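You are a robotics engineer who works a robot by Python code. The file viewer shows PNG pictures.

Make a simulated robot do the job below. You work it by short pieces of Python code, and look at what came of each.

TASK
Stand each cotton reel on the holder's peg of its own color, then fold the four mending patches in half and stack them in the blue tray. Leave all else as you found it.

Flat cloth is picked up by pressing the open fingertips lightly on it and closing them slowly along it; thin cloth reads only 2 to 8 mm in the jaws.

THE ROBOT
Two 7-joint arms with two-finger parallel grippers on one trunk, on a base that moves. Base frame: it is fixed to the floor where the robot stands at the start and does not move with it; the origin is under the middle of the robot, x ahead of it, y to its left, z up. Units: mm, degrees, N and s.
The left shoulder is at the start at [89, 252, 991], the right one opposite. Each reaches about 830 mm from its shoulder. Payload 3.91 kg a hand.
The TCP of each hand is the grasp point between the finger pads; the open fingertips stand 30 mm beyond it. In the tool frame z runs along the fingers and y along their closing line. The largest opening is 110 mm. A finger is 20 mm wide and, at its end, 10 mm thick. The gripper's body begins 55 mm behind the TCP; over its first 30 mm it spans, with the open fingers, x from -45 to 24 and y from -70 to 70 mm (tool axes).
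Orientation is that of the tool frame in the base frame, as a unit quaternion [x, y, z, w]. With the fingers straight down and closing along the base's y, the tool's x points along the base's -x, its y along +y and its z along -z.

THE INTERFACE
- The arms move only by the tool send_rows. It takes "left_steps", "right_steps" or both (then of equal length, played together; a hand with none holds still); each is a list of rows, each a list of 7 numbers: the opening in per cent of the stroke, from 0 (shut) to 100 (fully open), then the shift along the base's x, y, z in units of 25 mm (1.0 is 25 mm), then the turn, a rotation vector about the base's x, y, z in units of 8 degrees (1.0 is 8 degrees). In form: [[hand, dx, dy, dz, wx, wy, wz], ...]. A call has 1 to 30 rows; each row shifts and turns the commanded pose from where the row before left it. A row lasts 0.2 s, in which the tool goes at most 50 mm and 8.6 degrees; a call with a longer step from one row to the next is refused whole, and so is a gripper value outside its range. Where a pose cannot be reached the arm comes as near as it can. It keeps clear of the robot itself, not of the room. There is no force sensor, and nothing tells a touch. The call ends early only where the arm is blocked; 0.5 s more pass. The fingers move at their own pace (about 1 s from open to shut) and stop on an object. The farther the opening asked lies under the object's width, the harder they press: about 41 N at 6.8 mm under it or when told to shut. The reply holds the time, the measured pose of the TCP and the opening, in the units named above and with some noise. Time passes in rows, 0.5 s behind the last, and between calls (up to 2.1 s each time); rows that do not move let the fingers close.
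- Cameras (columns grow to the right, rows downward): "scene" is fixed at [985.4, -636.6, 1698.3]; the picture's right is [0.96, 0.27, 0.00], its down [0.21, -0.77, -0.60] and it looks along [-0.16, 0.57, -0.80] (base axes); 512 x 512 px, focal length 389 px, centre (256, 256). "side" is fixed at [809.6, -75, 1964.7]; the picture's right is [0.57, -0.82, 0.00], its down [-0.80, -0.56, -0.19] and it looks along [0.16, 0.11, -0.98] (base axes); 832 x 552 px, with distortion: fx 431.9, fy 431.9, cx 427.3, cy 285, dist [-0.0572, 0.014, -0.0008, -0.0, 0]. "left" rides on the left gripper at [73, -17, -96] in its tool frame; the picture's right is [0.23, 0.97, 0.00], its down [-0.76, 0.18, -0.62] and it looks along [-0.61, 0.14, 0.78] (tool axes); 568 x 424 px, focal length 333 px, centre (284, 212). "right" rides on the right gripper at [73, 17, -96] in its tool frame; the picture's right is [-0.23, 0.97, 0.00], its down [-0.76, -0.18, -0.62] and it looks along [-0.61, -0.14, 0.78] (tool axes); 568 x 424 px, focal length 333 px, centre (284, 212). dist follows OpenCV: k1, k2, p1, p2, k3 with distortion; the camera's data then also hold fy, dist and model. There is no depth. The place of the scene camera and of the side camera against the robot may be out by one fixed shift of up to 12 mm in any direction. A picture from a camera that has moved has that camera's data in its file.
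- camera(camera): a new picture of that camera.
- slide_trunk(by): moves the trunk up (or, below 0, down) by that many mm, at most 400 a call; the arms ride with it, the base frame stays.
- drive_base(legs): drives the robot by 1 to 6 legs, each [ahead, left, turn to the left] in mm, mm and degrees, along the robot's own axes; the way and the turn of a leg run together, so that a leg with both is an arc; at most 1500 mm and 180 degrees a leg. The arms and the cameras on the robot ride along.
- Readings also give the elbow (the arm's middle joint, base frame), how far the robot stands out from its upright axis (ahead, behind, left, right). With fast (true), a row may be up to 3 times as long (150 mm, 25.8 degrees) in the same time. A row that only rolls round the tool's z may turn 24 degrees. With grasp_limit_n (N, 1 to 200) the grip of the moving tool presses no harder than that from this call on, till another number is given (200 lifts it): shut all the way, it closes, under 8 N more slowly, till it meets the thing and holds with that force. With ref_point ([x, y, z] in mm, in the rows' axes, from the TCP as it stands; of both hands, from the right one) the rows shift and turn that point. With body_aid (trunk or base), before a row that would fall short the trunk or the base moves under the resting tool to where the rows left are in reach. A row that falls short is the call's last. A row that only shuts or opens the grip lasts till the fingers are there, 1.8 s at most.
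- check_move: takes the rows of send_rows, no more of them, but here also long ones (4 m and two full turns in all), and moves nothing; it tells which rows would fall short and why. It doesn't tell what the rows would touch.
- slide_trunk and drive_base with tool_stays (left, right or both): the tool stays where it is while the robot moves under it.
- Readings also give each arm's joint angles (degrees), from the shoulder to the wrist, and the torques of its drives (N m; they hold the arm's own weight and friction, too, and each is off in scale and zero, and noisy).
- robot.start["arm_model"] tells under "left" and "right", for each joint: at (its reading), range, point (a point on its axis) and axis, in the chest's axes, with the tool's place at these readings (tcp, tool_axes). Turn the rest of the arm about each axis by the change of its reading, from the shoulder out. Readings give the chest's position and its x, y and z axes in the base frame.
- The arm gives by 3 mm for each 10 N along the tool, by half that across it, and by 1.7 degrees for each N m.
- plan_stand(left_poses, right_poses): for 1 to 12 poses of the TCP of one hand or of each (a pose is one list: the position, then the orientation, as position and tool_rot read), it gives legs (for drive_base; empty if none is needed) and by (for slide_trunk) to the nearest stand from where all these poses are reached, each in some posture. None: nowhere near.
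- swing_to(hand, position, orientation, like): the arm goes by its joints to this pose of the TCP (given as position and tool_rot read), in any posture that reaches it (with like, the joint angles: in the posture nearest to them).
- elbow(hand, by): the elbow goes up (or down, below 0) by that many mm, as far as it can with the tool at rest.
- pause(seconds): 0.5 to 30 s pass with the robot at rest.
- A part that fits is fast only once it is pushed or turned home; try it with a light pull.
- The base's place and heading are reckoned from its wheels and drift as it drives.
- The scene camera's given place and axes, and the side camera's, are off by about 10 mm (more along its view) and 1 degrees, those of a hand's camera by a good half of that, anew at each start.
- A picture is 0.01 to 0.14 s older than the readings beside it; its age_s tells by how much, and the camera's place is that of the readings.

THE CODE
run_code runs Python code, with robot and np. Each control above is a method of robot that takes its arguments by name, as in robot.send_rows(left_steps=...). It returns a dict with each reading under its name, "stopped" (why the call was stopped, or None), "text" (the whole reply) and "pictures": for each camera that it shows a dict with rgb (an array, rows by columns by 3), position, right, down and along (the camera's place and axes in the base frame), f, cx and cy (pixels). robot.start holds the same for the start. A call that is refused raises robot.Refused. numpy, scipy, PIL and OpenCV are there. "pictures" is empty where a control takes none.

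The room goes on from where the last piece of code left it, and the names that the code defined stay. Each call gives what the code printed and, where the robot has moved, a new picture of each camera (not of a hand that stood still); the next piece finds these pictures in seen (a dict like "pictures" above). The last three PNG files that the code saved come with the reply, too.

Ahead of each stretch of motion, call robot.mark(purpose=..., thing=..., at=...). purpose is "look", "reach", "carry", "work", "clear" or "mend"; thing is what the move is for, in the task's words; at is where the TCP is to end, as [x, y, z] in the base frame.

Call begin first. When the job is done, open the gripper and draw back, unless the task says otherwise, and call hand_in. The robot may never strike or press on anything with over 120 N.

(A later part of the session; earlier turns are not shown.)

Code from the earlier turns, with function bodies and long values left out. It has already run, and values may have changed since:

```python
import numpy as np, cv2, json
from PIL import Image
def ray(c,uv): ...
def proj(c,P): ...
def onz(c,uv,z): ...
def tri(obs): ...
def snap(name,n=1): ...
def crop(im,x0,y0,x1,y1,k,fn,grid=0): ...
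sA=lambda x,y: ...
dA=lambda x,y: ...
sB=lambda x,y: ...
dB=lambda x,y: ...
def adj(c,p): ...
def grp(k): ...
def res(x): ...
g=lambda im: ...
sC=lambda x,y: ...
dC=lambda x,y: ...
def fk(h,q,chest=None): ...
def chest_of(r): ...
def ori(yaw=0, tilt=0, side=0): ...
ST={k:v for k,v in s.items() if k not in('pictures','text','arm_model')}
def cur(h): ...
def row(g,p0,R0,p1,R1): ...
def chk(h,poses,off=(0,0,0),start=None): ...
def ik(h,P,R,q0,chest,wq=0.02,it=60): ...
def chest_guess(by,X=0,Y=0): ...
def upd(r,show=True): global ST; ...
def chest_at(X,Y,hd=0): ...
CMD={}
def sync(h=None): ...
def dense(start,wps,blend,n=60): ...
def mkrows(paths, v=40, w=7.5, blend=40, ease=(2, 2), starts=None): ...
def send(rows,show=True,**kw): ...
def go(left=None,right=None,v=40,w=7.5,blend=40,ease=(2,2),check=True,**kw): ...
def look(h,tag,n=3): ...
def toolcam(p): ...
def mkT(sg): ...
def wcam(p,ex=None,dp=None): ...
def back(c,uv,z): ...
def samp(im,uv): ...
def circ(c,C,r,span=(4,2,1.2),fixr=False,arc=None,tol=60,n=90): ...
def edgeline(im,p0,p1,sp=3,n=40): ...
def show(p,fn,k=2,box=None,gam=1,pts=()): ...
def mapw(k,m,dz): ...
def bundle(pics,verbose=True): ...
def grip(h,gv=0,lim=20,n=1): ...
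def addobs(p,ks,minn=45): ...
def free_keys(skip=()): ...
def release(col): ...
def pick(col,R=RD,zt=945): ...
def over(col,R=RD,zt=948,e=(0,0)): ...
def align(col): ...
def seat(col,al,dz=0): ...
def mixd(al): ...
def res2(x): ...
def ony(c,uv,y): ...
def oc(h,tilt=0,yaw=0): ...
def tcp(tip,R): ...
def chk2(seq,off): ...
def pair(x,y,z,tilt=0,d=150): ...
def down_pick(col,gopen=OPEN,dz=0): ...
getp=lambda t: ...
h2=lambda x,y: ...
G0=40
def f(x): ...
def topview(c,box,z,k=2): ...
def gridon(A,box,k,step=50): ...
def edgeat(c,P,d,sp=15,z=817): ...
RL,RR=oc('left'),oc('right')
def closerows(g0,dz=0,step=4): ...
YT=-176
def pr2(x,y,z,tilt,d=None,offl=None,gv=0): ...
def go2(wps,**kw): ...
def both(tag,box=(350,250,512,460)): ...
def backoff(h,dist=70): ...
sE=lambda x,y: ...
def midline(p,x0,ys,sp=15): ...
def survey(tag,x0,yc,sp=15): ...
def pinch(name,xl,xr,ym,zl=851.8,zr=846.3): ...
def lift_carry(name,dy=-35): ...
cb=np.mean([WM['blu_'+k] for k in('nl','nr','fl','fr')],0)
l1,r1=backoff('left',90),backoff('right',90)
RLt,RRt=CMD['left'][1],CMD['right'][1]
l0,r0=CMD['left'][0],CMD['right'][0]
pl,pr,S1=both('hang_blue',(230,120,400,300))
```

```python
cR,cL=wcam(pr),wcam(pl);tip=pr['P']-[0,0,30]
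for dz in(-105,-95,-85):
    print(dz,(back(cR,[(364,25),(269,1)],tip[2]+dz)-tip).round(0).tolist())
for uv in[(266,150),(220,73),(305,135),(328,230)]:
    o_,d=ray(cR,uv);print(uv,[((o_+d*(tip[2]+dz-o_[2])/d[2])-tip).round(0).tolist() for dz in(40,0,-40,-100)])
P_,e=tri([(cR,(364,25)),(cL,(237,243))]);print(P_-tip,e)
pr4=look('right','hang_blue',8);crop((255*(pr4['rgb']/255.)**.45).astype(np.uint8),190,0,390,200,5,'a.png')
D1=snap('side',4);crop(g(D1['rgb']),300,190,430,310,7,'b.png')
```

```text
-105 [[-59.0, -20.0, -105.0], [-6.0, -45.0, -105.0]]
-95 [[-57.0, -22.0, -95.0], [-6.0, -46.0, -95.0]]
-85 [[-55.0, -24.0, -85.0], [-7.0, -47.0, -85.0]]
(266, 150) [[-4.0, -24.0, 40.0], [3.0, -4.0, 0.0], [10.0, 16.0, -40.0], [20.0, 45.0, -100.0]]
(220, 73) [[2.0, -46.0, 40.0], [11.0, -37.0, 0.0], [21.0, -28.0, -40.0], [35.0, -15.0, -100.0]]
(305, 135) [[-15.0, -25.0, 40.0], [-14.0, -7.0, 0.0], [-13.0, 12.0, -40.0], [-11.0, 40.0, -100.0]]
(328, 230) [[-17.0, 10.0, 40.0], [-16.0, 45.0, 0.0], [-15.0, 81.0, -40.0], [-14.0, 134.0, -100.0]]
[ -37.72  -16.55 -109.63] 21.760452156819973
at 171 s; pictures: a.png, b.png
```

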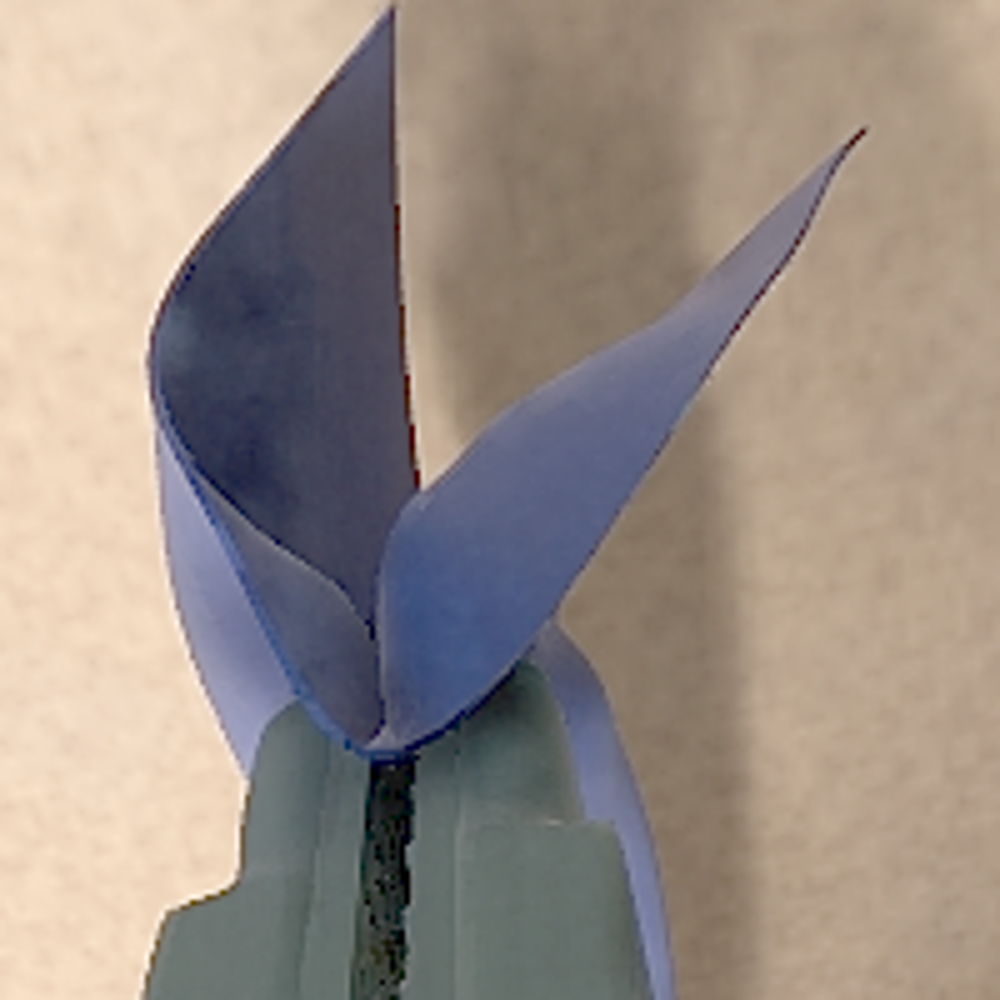

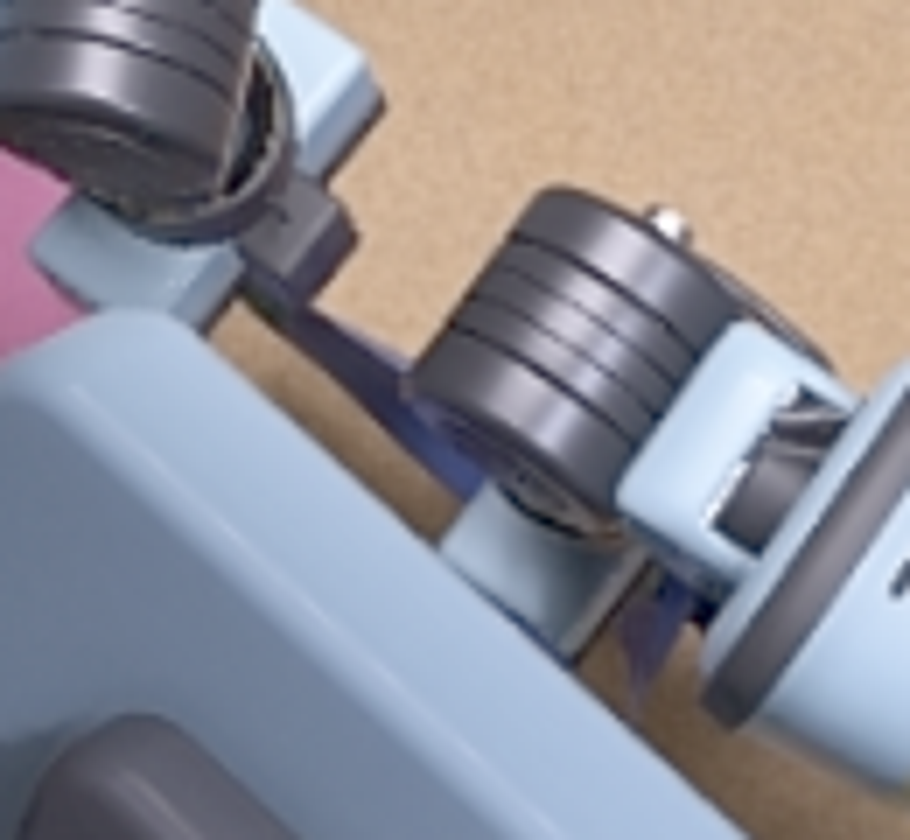

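```python
r=upd(robot.drive_base(legs=[[196,0.5,0]]));sync()
l0,r0=CMD['left'][0],CMD['right'][0];dL=l0-r0;print(dL)
robot.mark(purpose='mend',thing='blue mending patch',at=[1260,float(r0[1]),854])
def pv(x,z,y=None):
    p=np.array([x,r0[1] if y is None else y,z+30.]);return (p+[3.2,dL[1],5.0],RL,0),(p,RR,0)
go2([pv(r0[0]+4,940),pv(1252,828),pv(1262,824.5)],v=[16,15,10],blend=[12,5],ease=(2,2))
pl,pr,S1=both('mend_blue',(330,150,500,330))
```

```text
stopped None t 173.0 base [721.6, 15.1, 0.8] out [480.0, 300.0, 590.0, 310.0] chest [776.9, 20.0, 1125.4]
  left [1141.4, 293.6, 1011.0] [0.706, 0.708, 0.001, 0.0] w 2.0 q [121.1, 59.9, -76.8, 122.7, 99.4, -102.2, -26.5] elb [980.0, 548.2, 1131.0]
  right [1138.1, 133.8, 1006.2] [0.708, -0.706, 0.001, 0.002] w 2.0 q [122.2, -5.1, -80.0, 86.7, 93.2, -100.1, 2.8] elb [1124.1, -169.1, 1142.0]
[  3.3 159.8   4.8]
left n 16 t 176.9 [1265.1  293.7  860. ] err [-0.1  0.1  0.5] [ 0.08 -0.08  0.16] w 2.0 q [107.  47. -85.  95.  82. -87. -43.] elb [1034.0, 497.1, 1068.9]
right n 16 t 176.9 [1261.8  133.9  857.5] err [-0.2  0.1  3. ] [-0.08 -0.24  0.16] w 2.0 q [110. -11. -90.  55.  82. -87. -23.] elb [1114.0, -136.0, 1069.0]
at 177 s; pictures: scene, right, left, side, a.png, b.png
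```

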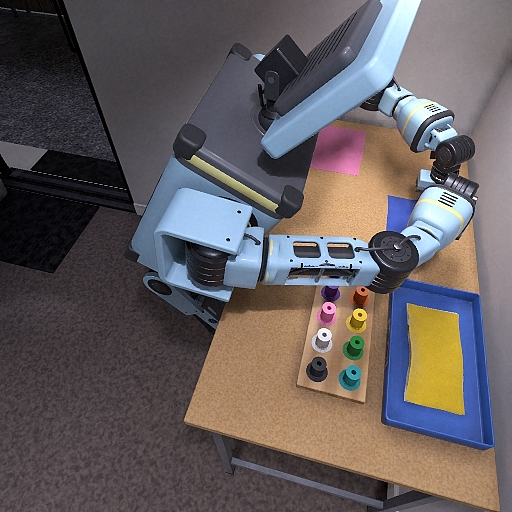

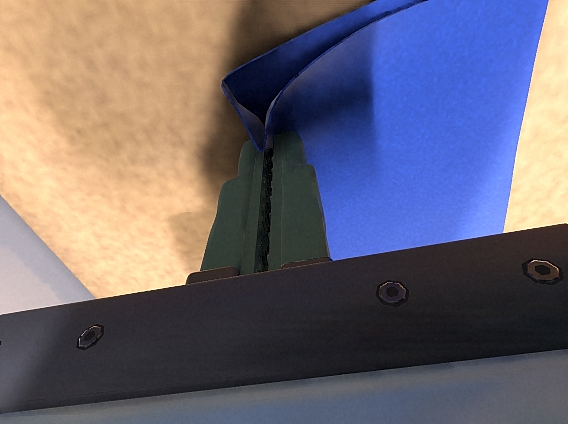

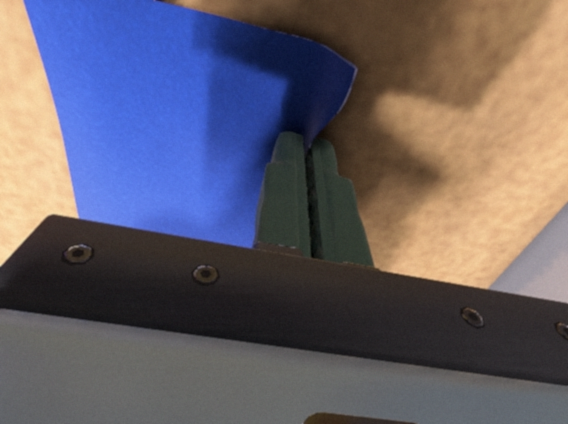

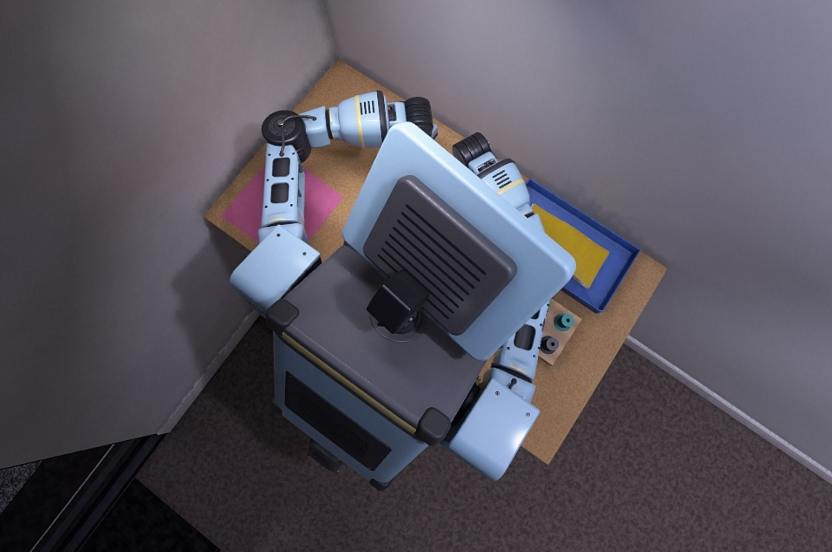

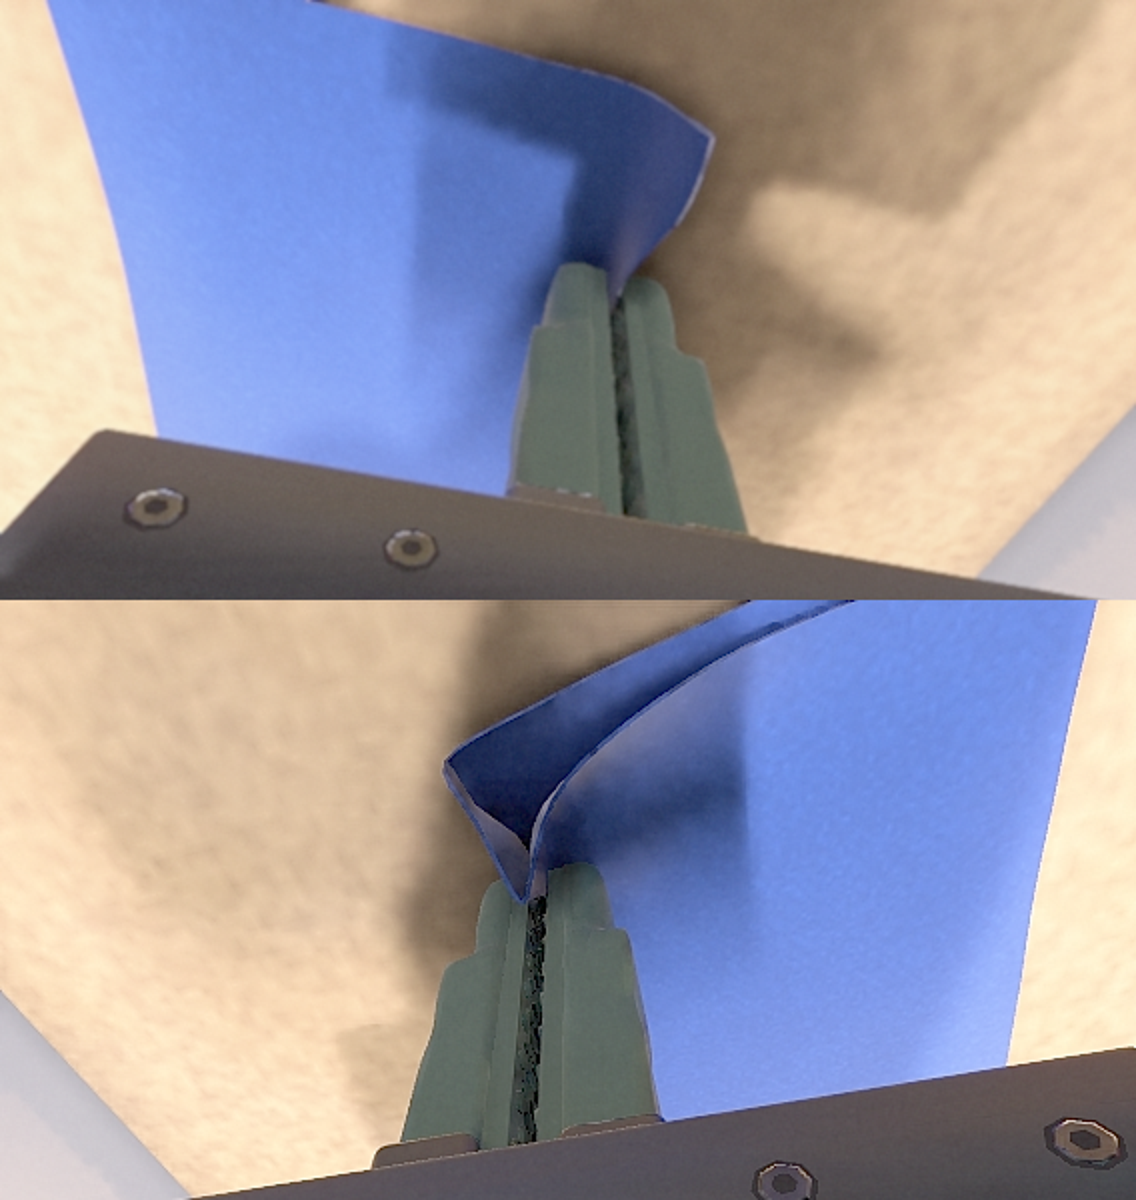

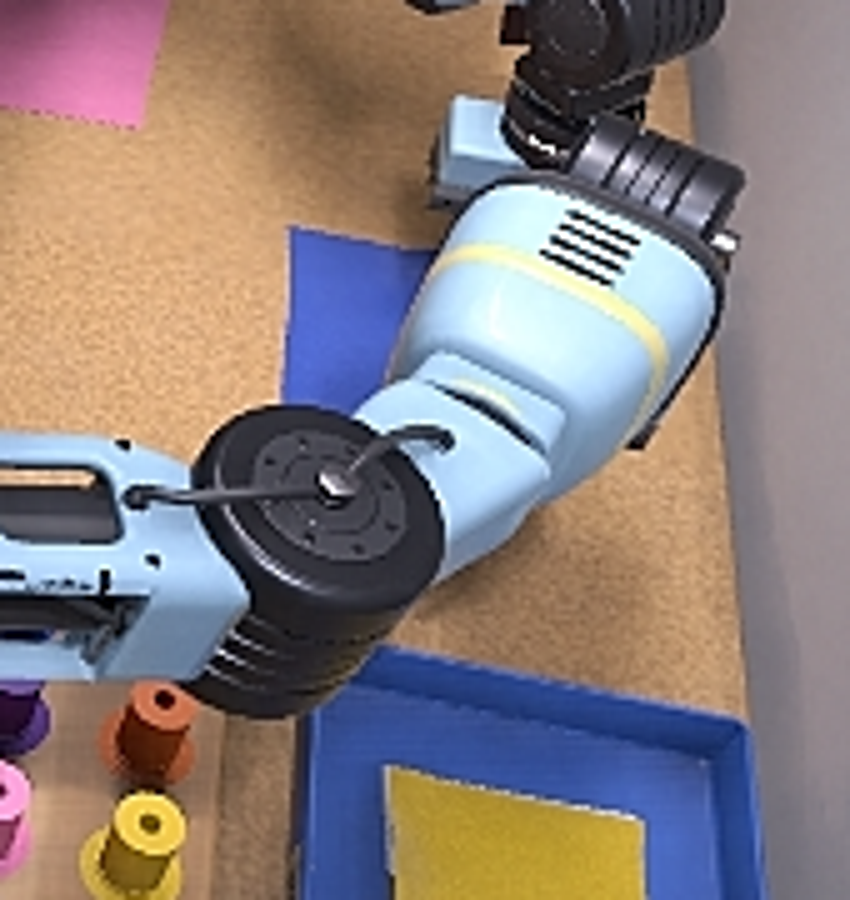

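```python
send({'right':[[0,0,0,4/25,0,0,0],[9,0,0,0,0,0,0]]})
pr=look('right','mend2',4);crop((255*(pr['rgb']/255.)**.55).astype(np.uint8),170,0,430,220,5,'a.png')
```

```text
right n 2 t 182.3 [1261.8  133.7  858.9] err [-0.2 -0.1  0.4] [-0.08 -0.24  0.32] w 10.2 q [110. -11. -90.  56.  82. -87. -23.] elb [1114.0, -136.9, 1069.2]
at 182 s; pictures: scene, right, side, a.png
```

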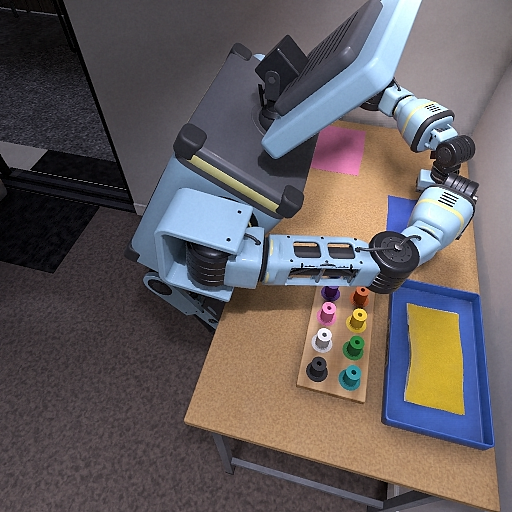

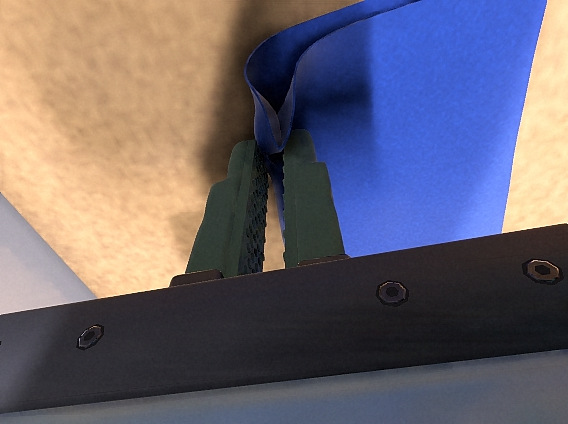

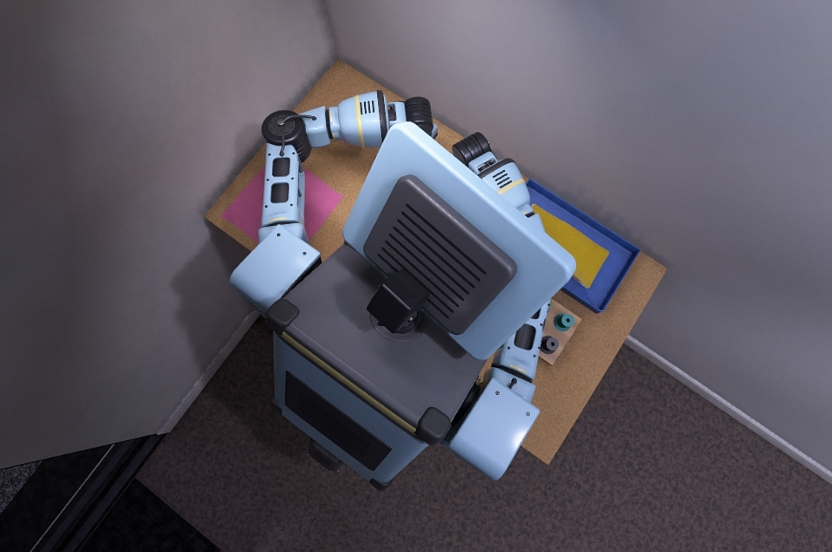

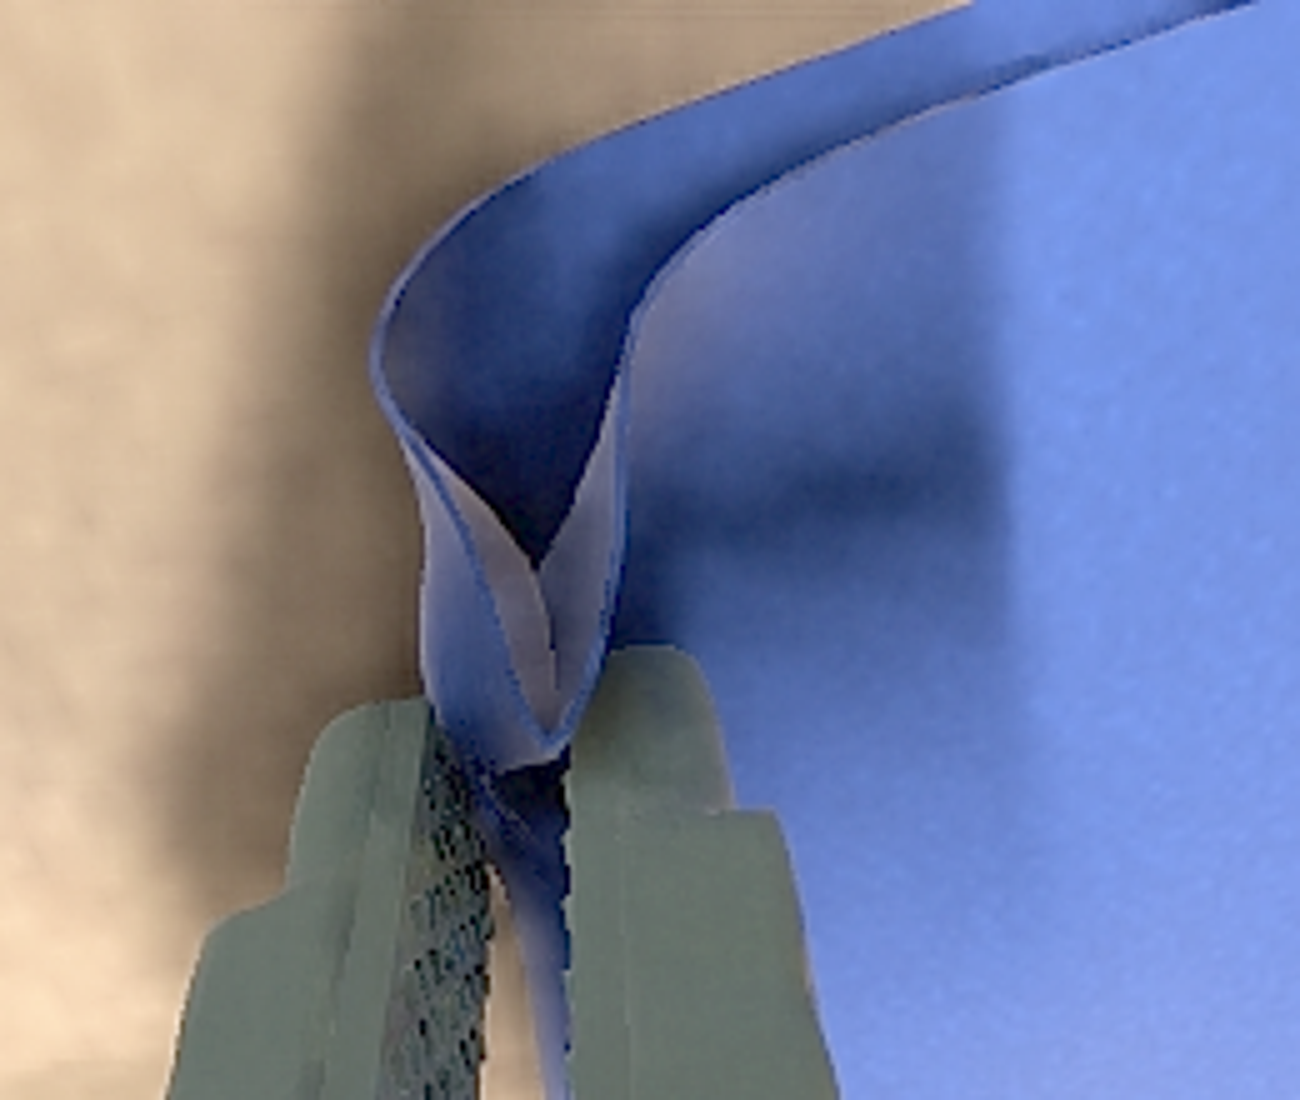

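```python
send({'right':[[18,0,0,-2/25,0,0,0],[18,0,0,-2/25,0,0,0]]})
pr=look('right','mend3',4);crop((255*(pr['rgb']/255.)**.55).astype(np.uint8),170,0,430,240,5,'a.png')
```

```text
right n 2 t 183.3 [1261.9  133.7  854.7] err [-0.1 -0.1  0.2] [-0.08 -0.24  0.32] w 20.1 q [110. -11. -90.  55.  82. -87. -23.] elb [1114.1, -136.0, 1067.0]
at 183 s; pictures: scene, right, side, a.png
```

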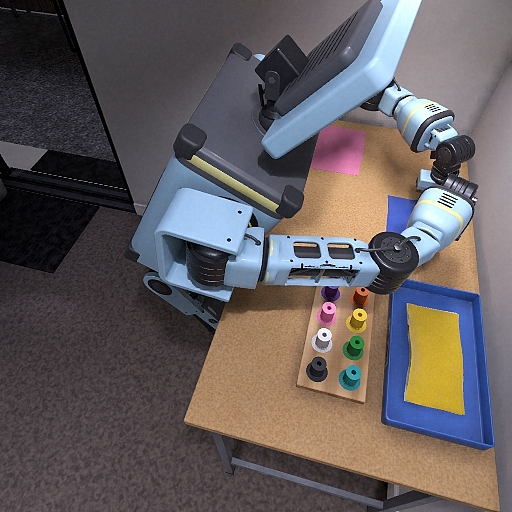

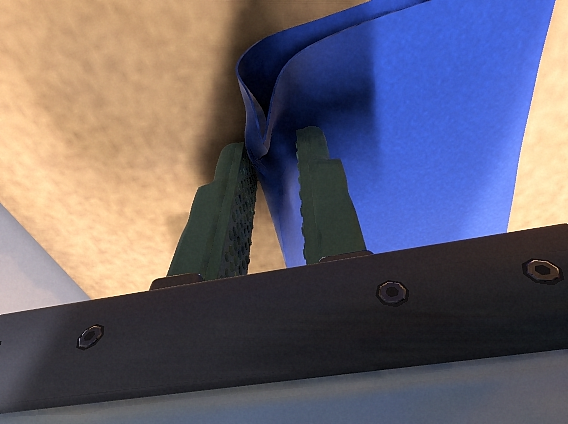

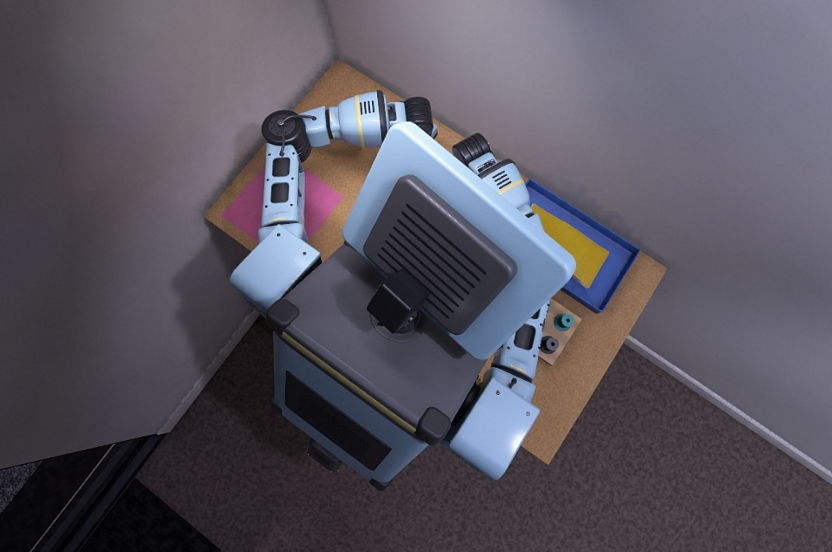

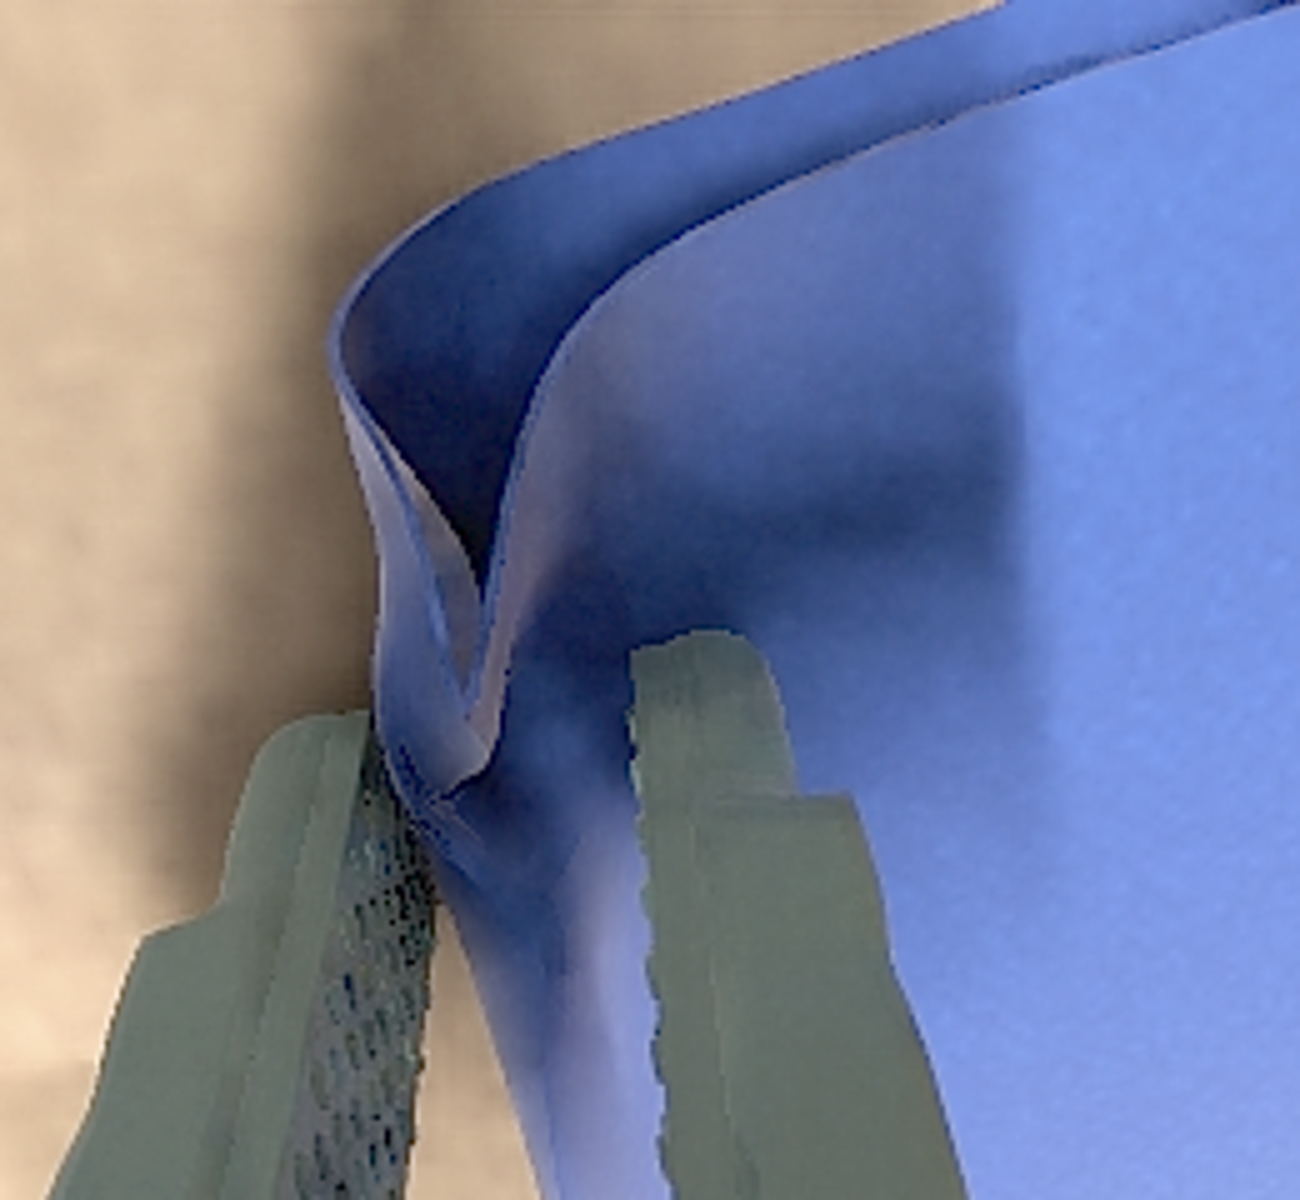

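```python
send({'right':[[5.5,0,0,1/25,0,0,0],[5.5,0,0,0,0,0,0]]+[[5.5,0,-y/25,0,0,0,0] for y in(3,5,6,6,5,3)]})
pr=look('right','mend4',4);crop((255*(pr['rgb']/255.)**.55).astype(np.uint8),170,0,430,240,5,'a.png')
```

```text
right n 8 t 186.1 [1261.8  105.8  855.6] err [-0.2 -0.   0.1] [ 0.32  0.   -0.  ] w 6.8 q [110.  -5. -89.  63.  81. -87. -22.] elb [1122.1, -170.0, 1064.0]
at 186 s; pictures: scene, right, side, a.png
```

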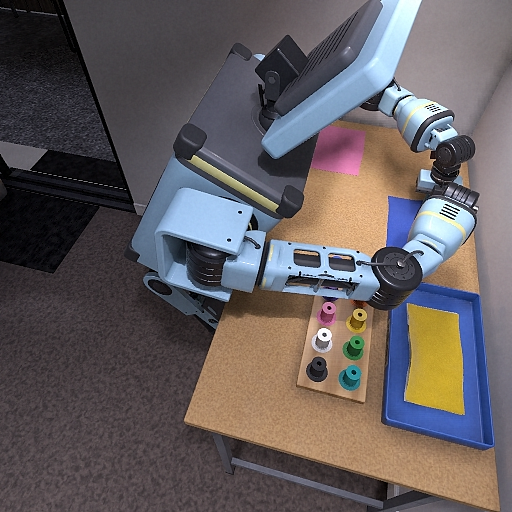

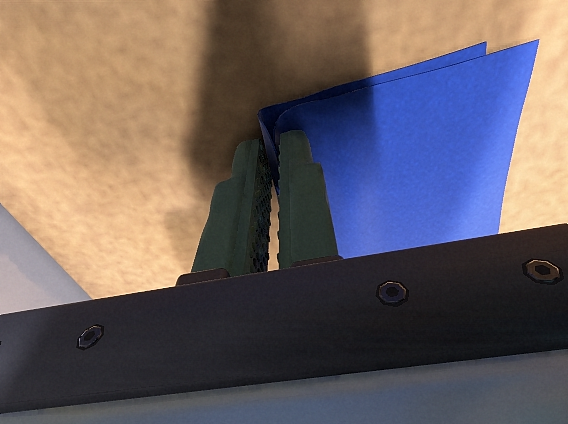

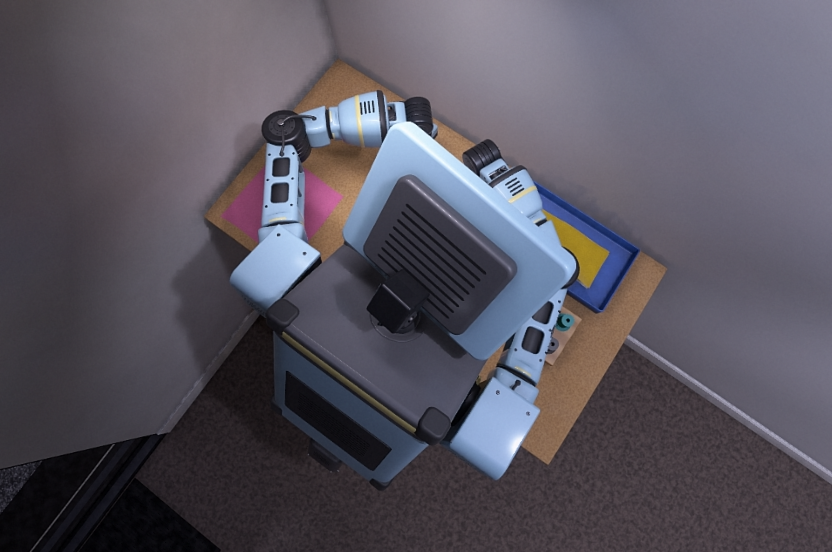

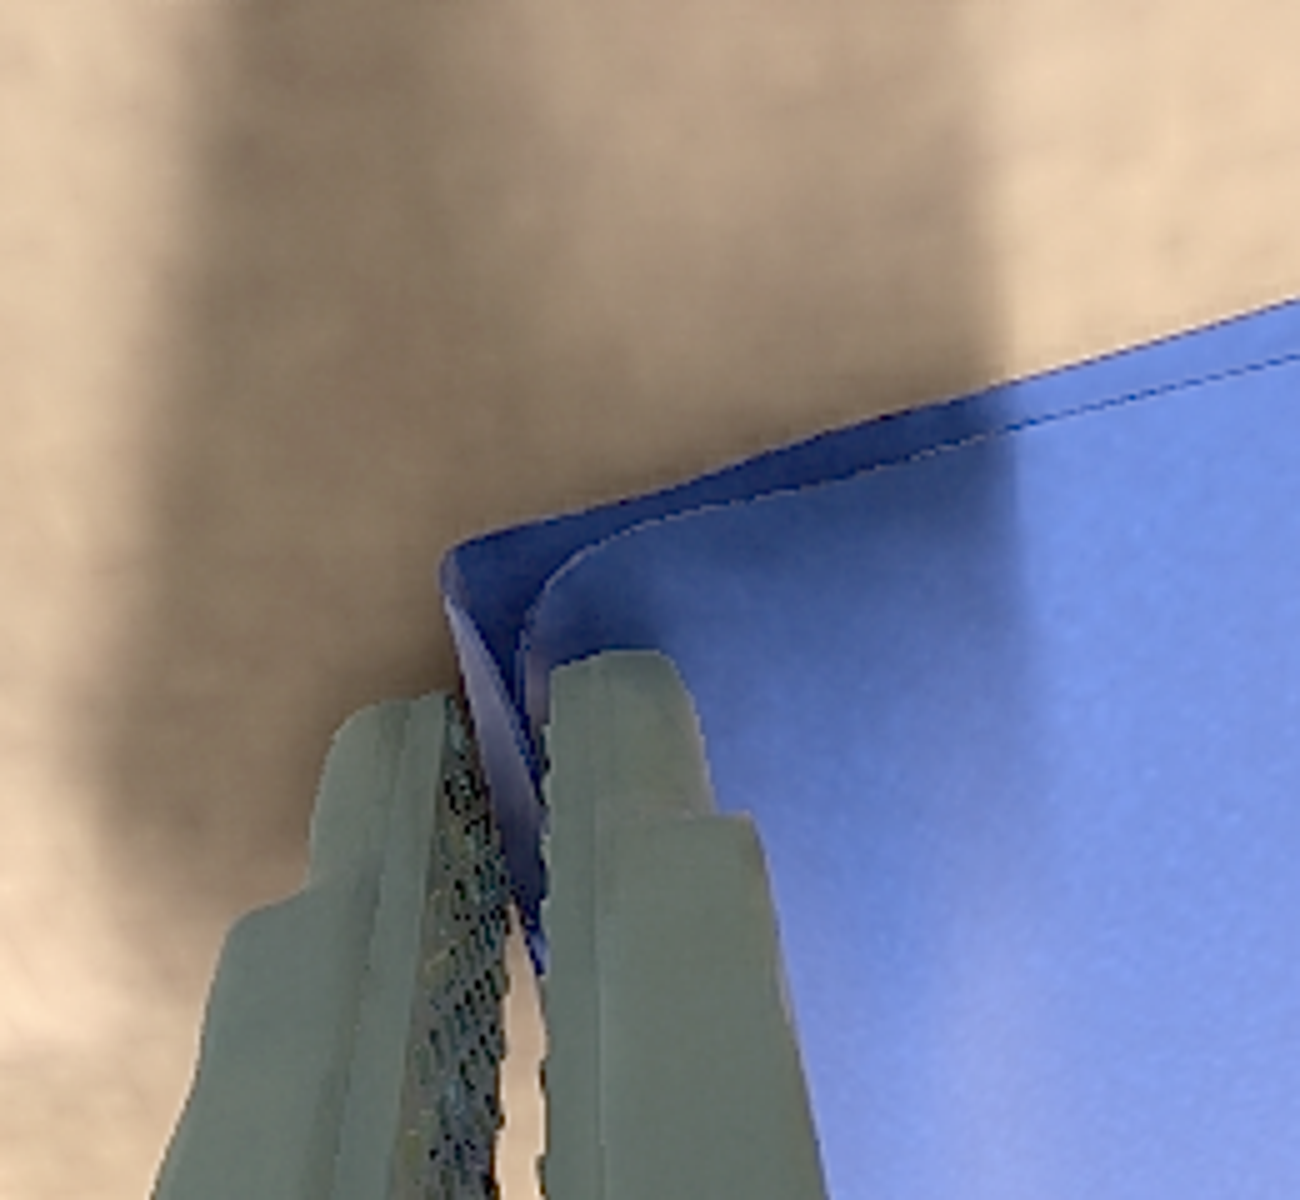

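```python
cR=wcam(pr);tip=pr['P']-[0,0,30]
print((back(cR,[(486.5,42),(539.5,39),(258.5,111),(500,230)],817.5)-tip).round(1))
o_,d=ray(cR,(280,166));print([((o_+d*(tip[2]+dz-o_[2])/d[2])-tip).round(0).tolist() for dz in(30,20,10)])
pl=look('left','mend4',4)
box=(1110,1330,50,370)
A=np.hstack([gridon(topview(wcam(p),box,z,2.5),box,2.5) for p,z in((pl,821),(pr,817.5))]);Image.fromarray(g(A)).save('a.png')
S1=snap('scene',4);crop(g(S1['rgb']),370,170,480,290,8,'b.png')
```

```text
[[ -84.2  -23.3   -8.1]
 [-102.6  -20.    -8.1]
 [   2.8  -17.4   -8.1]
 [-103.9   74.1   -8.1]]
[[-5.0, -12.0, 30.0], [-4.0, -6.0, 20.0], [-2.0, -1.0, 10.0]]
at 186 s; pictures: a.png, b.png
```

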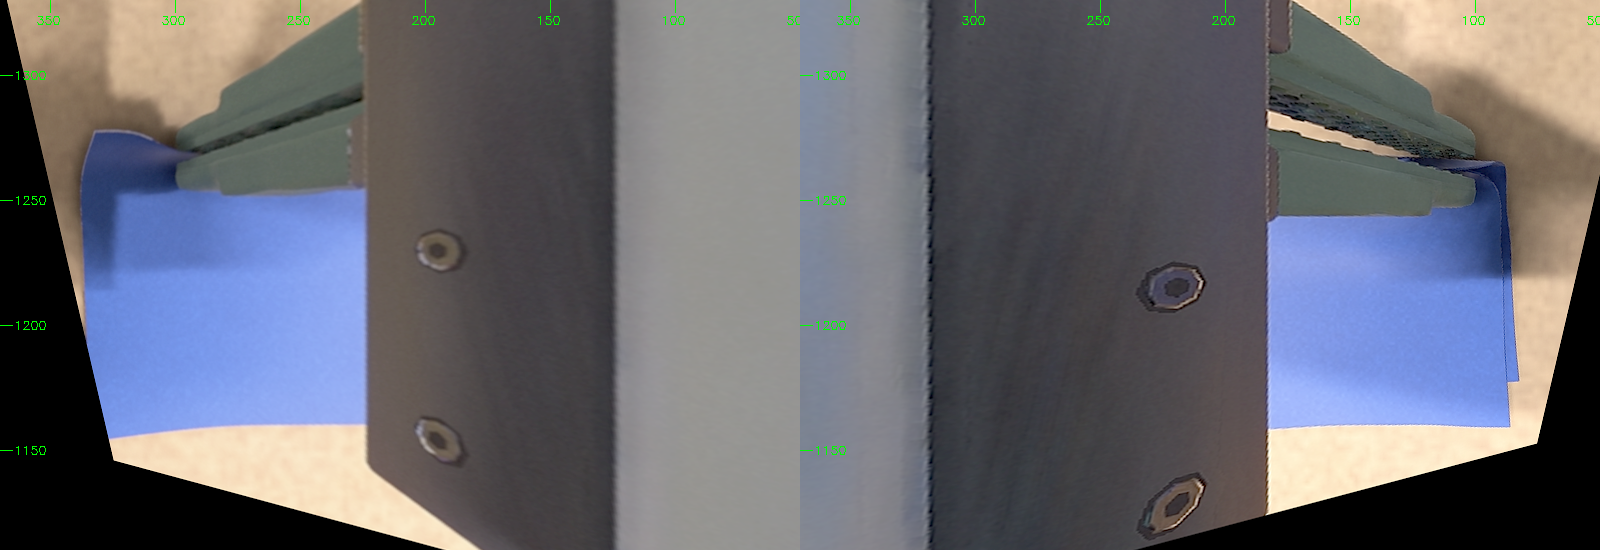

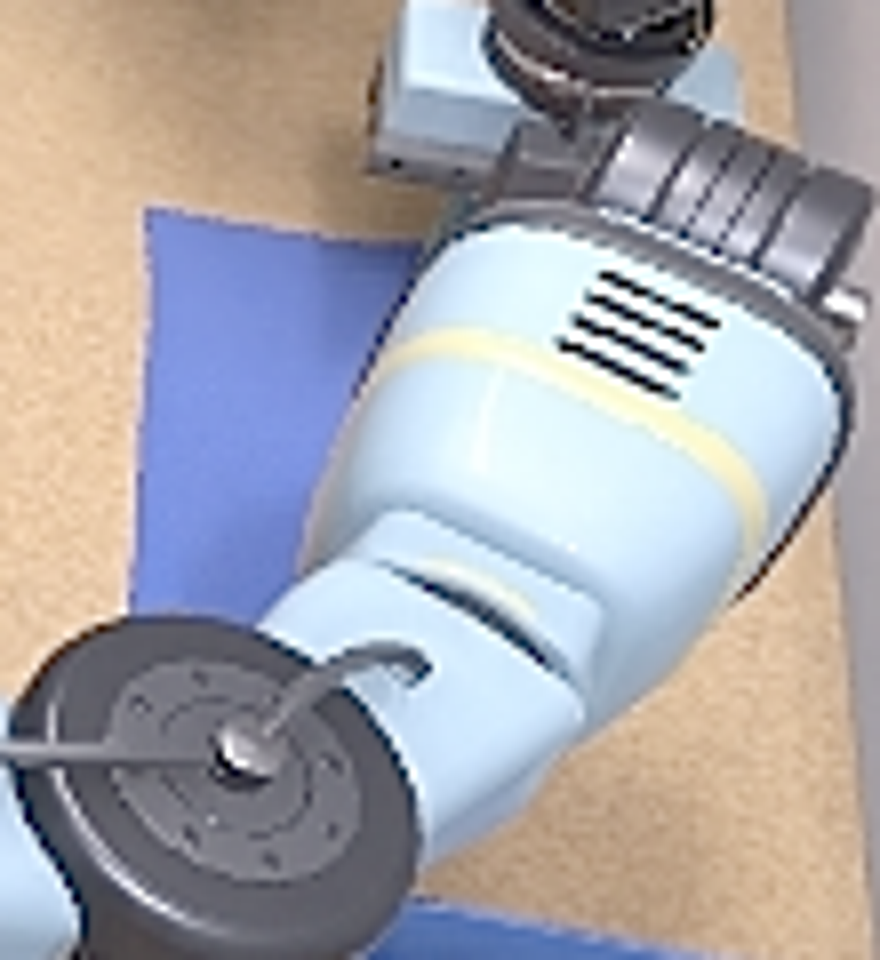

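```python
send({'right':[[0,0,0,0,0,0,0]]},grasp_limit_n=20)
assert ST['right_gripper_width']>1.2
l0,r0=CMD['left'][0],CMD['right'][0];DB=l0[1]-r0[1];print(DB)
def pb(x,y,z,tilt,dz=8,dx=0,d=None):
    L,_=pr2(x,y,z,tilt,163);Rr=oc('right',tilt)
    return L,(tcp([x+dx,y+81.5-(DB-1 if d is None else d),z],Rr)+Rr.apply([0,0,dz]),Rr,0)
robot.mark(purpose='carry',thing='blue mending patch',at=[1236,YT-106,866])
go2([pb(1245,195,984,0),pb(1290,0,986,14),pb(1348,YT,975,25)],v=[20,32,32],blend=[35,90],ease=(3,4))
pl,pr,S1=both('tray_blue')
```

```text
right n 1 t 186.4 [1261.7  106.   855.8] err [-0.3  0.2  0.3] [ 0.41 -0.08 -0.  ] w 2.4 q [110.  -5. -89.  63.  81. -87. -21.] elb [1122.1, -170.0, 1064.0]
187.8
left n 24 t 191.7 [1337.8  -93.9 1007.7] err [-1.02  0.6   0.01] [-0.25  0.09  0.03] w 2.0 q [124. -12. -85.  55.  69. -86. -24.] elb [1109.9, 175.3, 1148.0]
right n 24 t 191.7 [1338.9 -281.4  995.5] err [ 0.2  -0.1   0.56] [0.11 0.33 0.27] w 2.4 q [118.  53. -81.  97.  74. -81. -45.] elb [1024.1, -476.9, 1121.0]
at 192 s; pictures: scene, right, left, side, a.png, b.png
```

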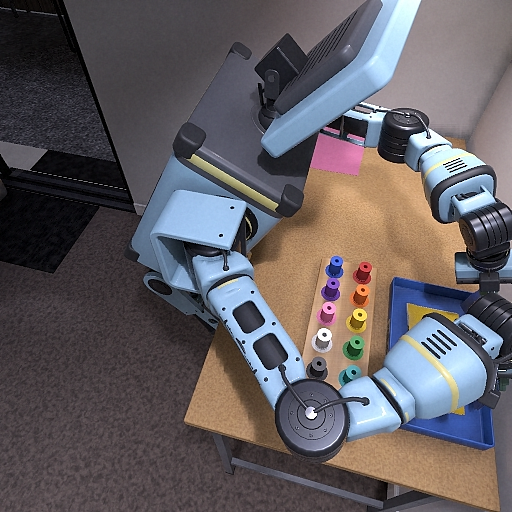

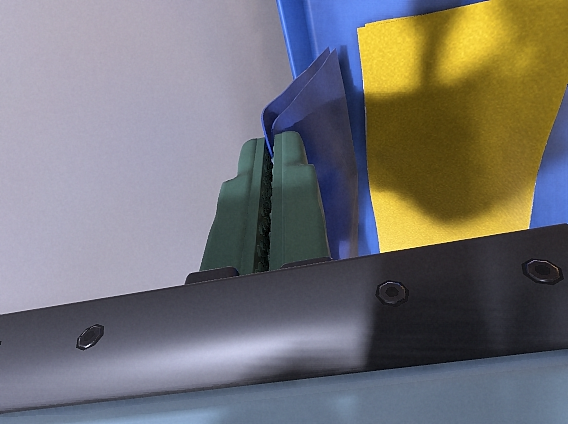

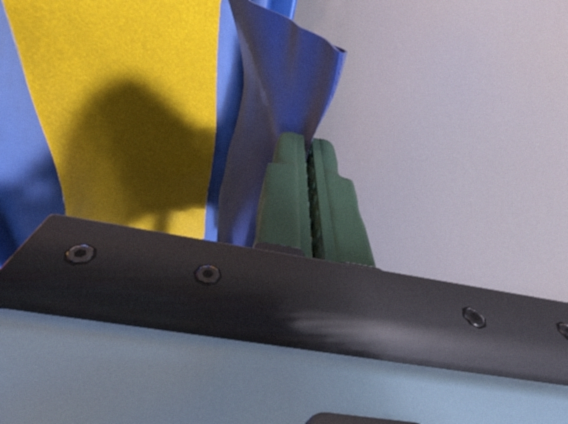

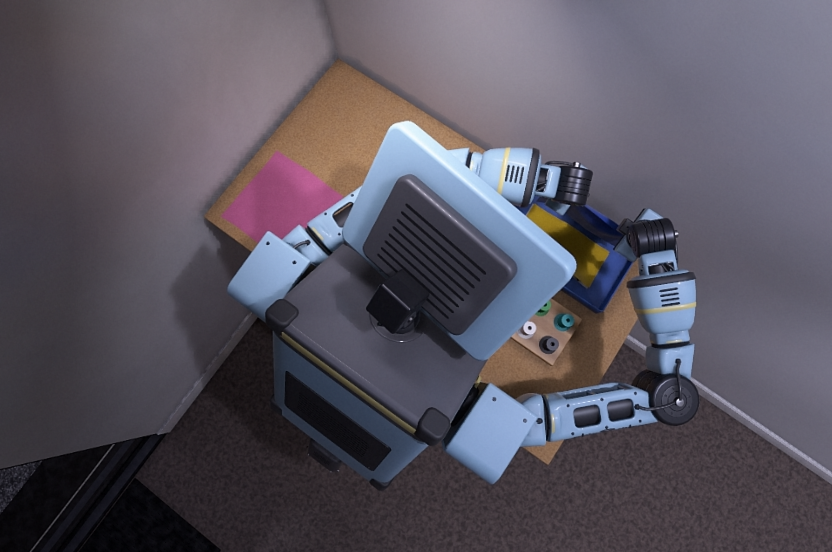

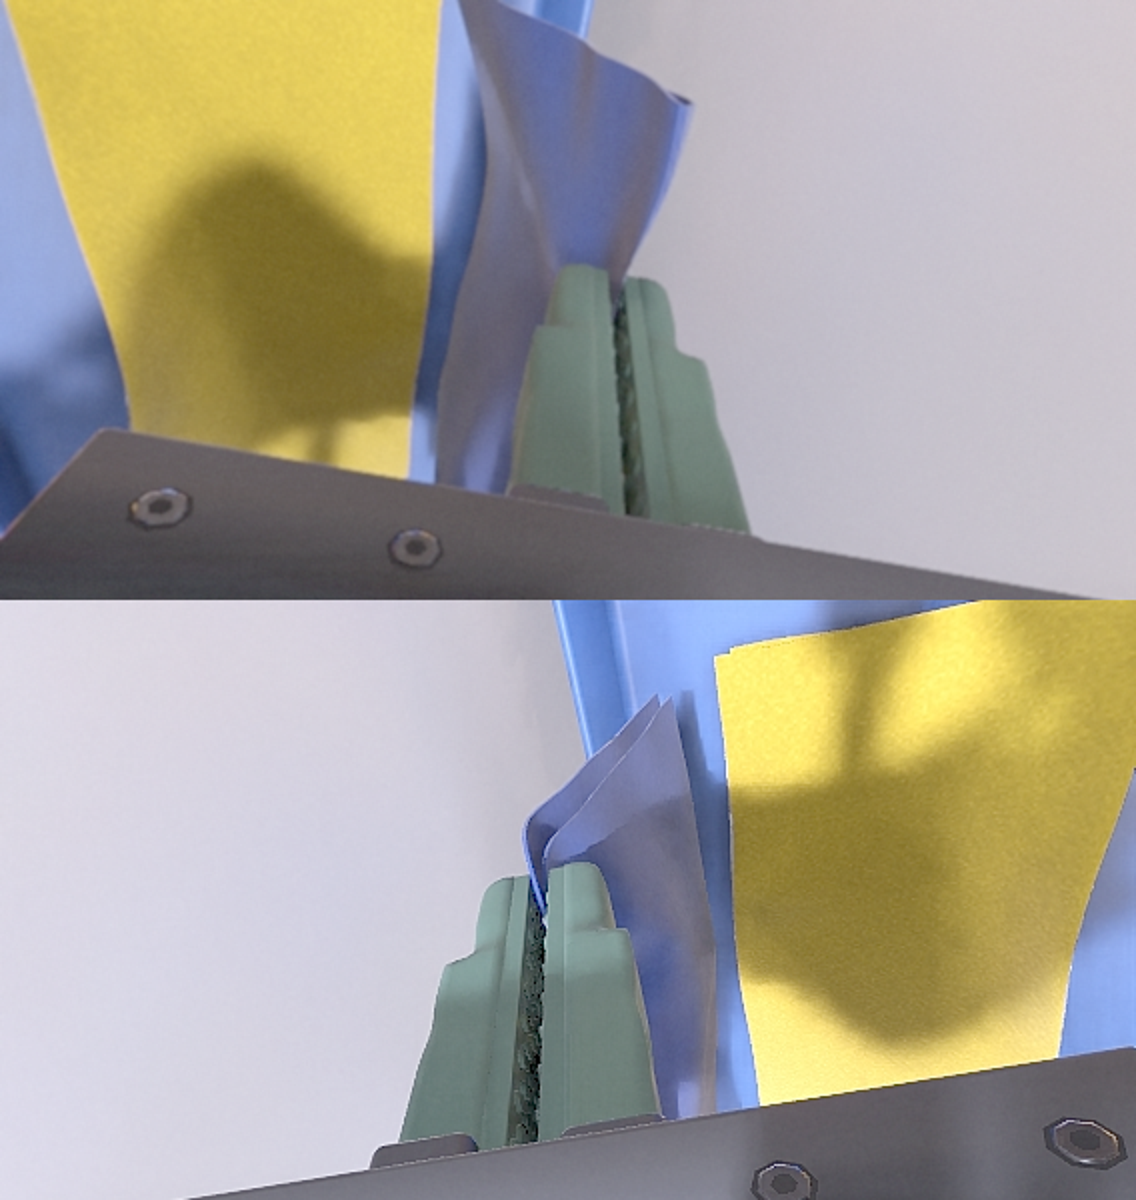

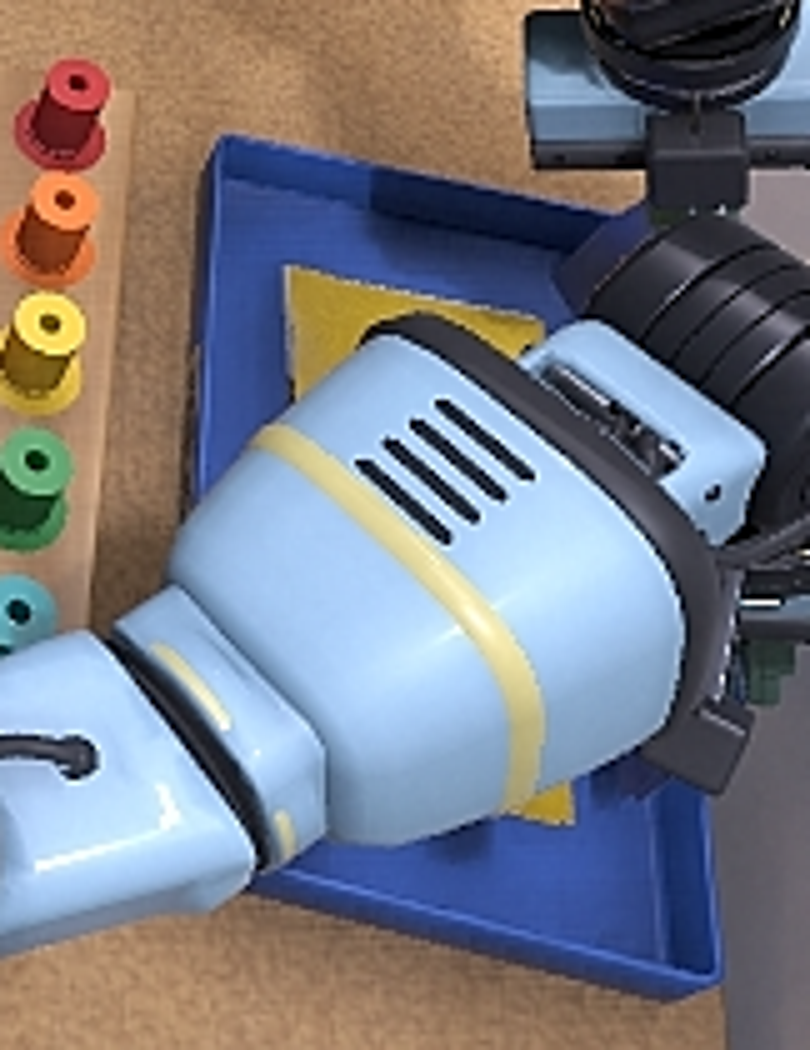

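```python
a_=back(wcam(getp('open_yellow')),(86,67.5),824)[0];b_=back(wcam(pr),(357.5,28),824)[0];print(getp('open_yellow')['h'],a_,b_)
dd=np.clip((b_-a_)[:2],-6,6);print(dd)
go2([pb(1351+dd[0],YT+dd[1],947,25),pb(1242+dd[0],YT+dd[1],840.5,25,dz=0,dx=7)],v=[16,15],blend=12,ease=(1,3))
pl,pr,S1=both('laid_blue')
```

```text
right [1349.69 -296.89  824.  ] [1353.06 -294.85  824.  ]
[3.37 2.05]
left n 14 t 195.1 [1235.7  -92.4  873.2] err [-0.49  0.05  0.01] [-0.02  0.17  0.08] w 2.0 q [113.  -6. -96.  83.  60. -84.   2.] elb [1118.9, 212.0, 1081.9]
right n 14 t 195.1 [1239.8 -279.4  868.8] err [ 0.11 -0.15  1.11] [ 0.1   0.09 -0.06] w 2.4 q [106.  64. -89. 120.  58. -71. -29.] elb [967.1, -517.9, 1079.2]
at 195 s; pictures: scene, right, left, side, a.png, b.png
```

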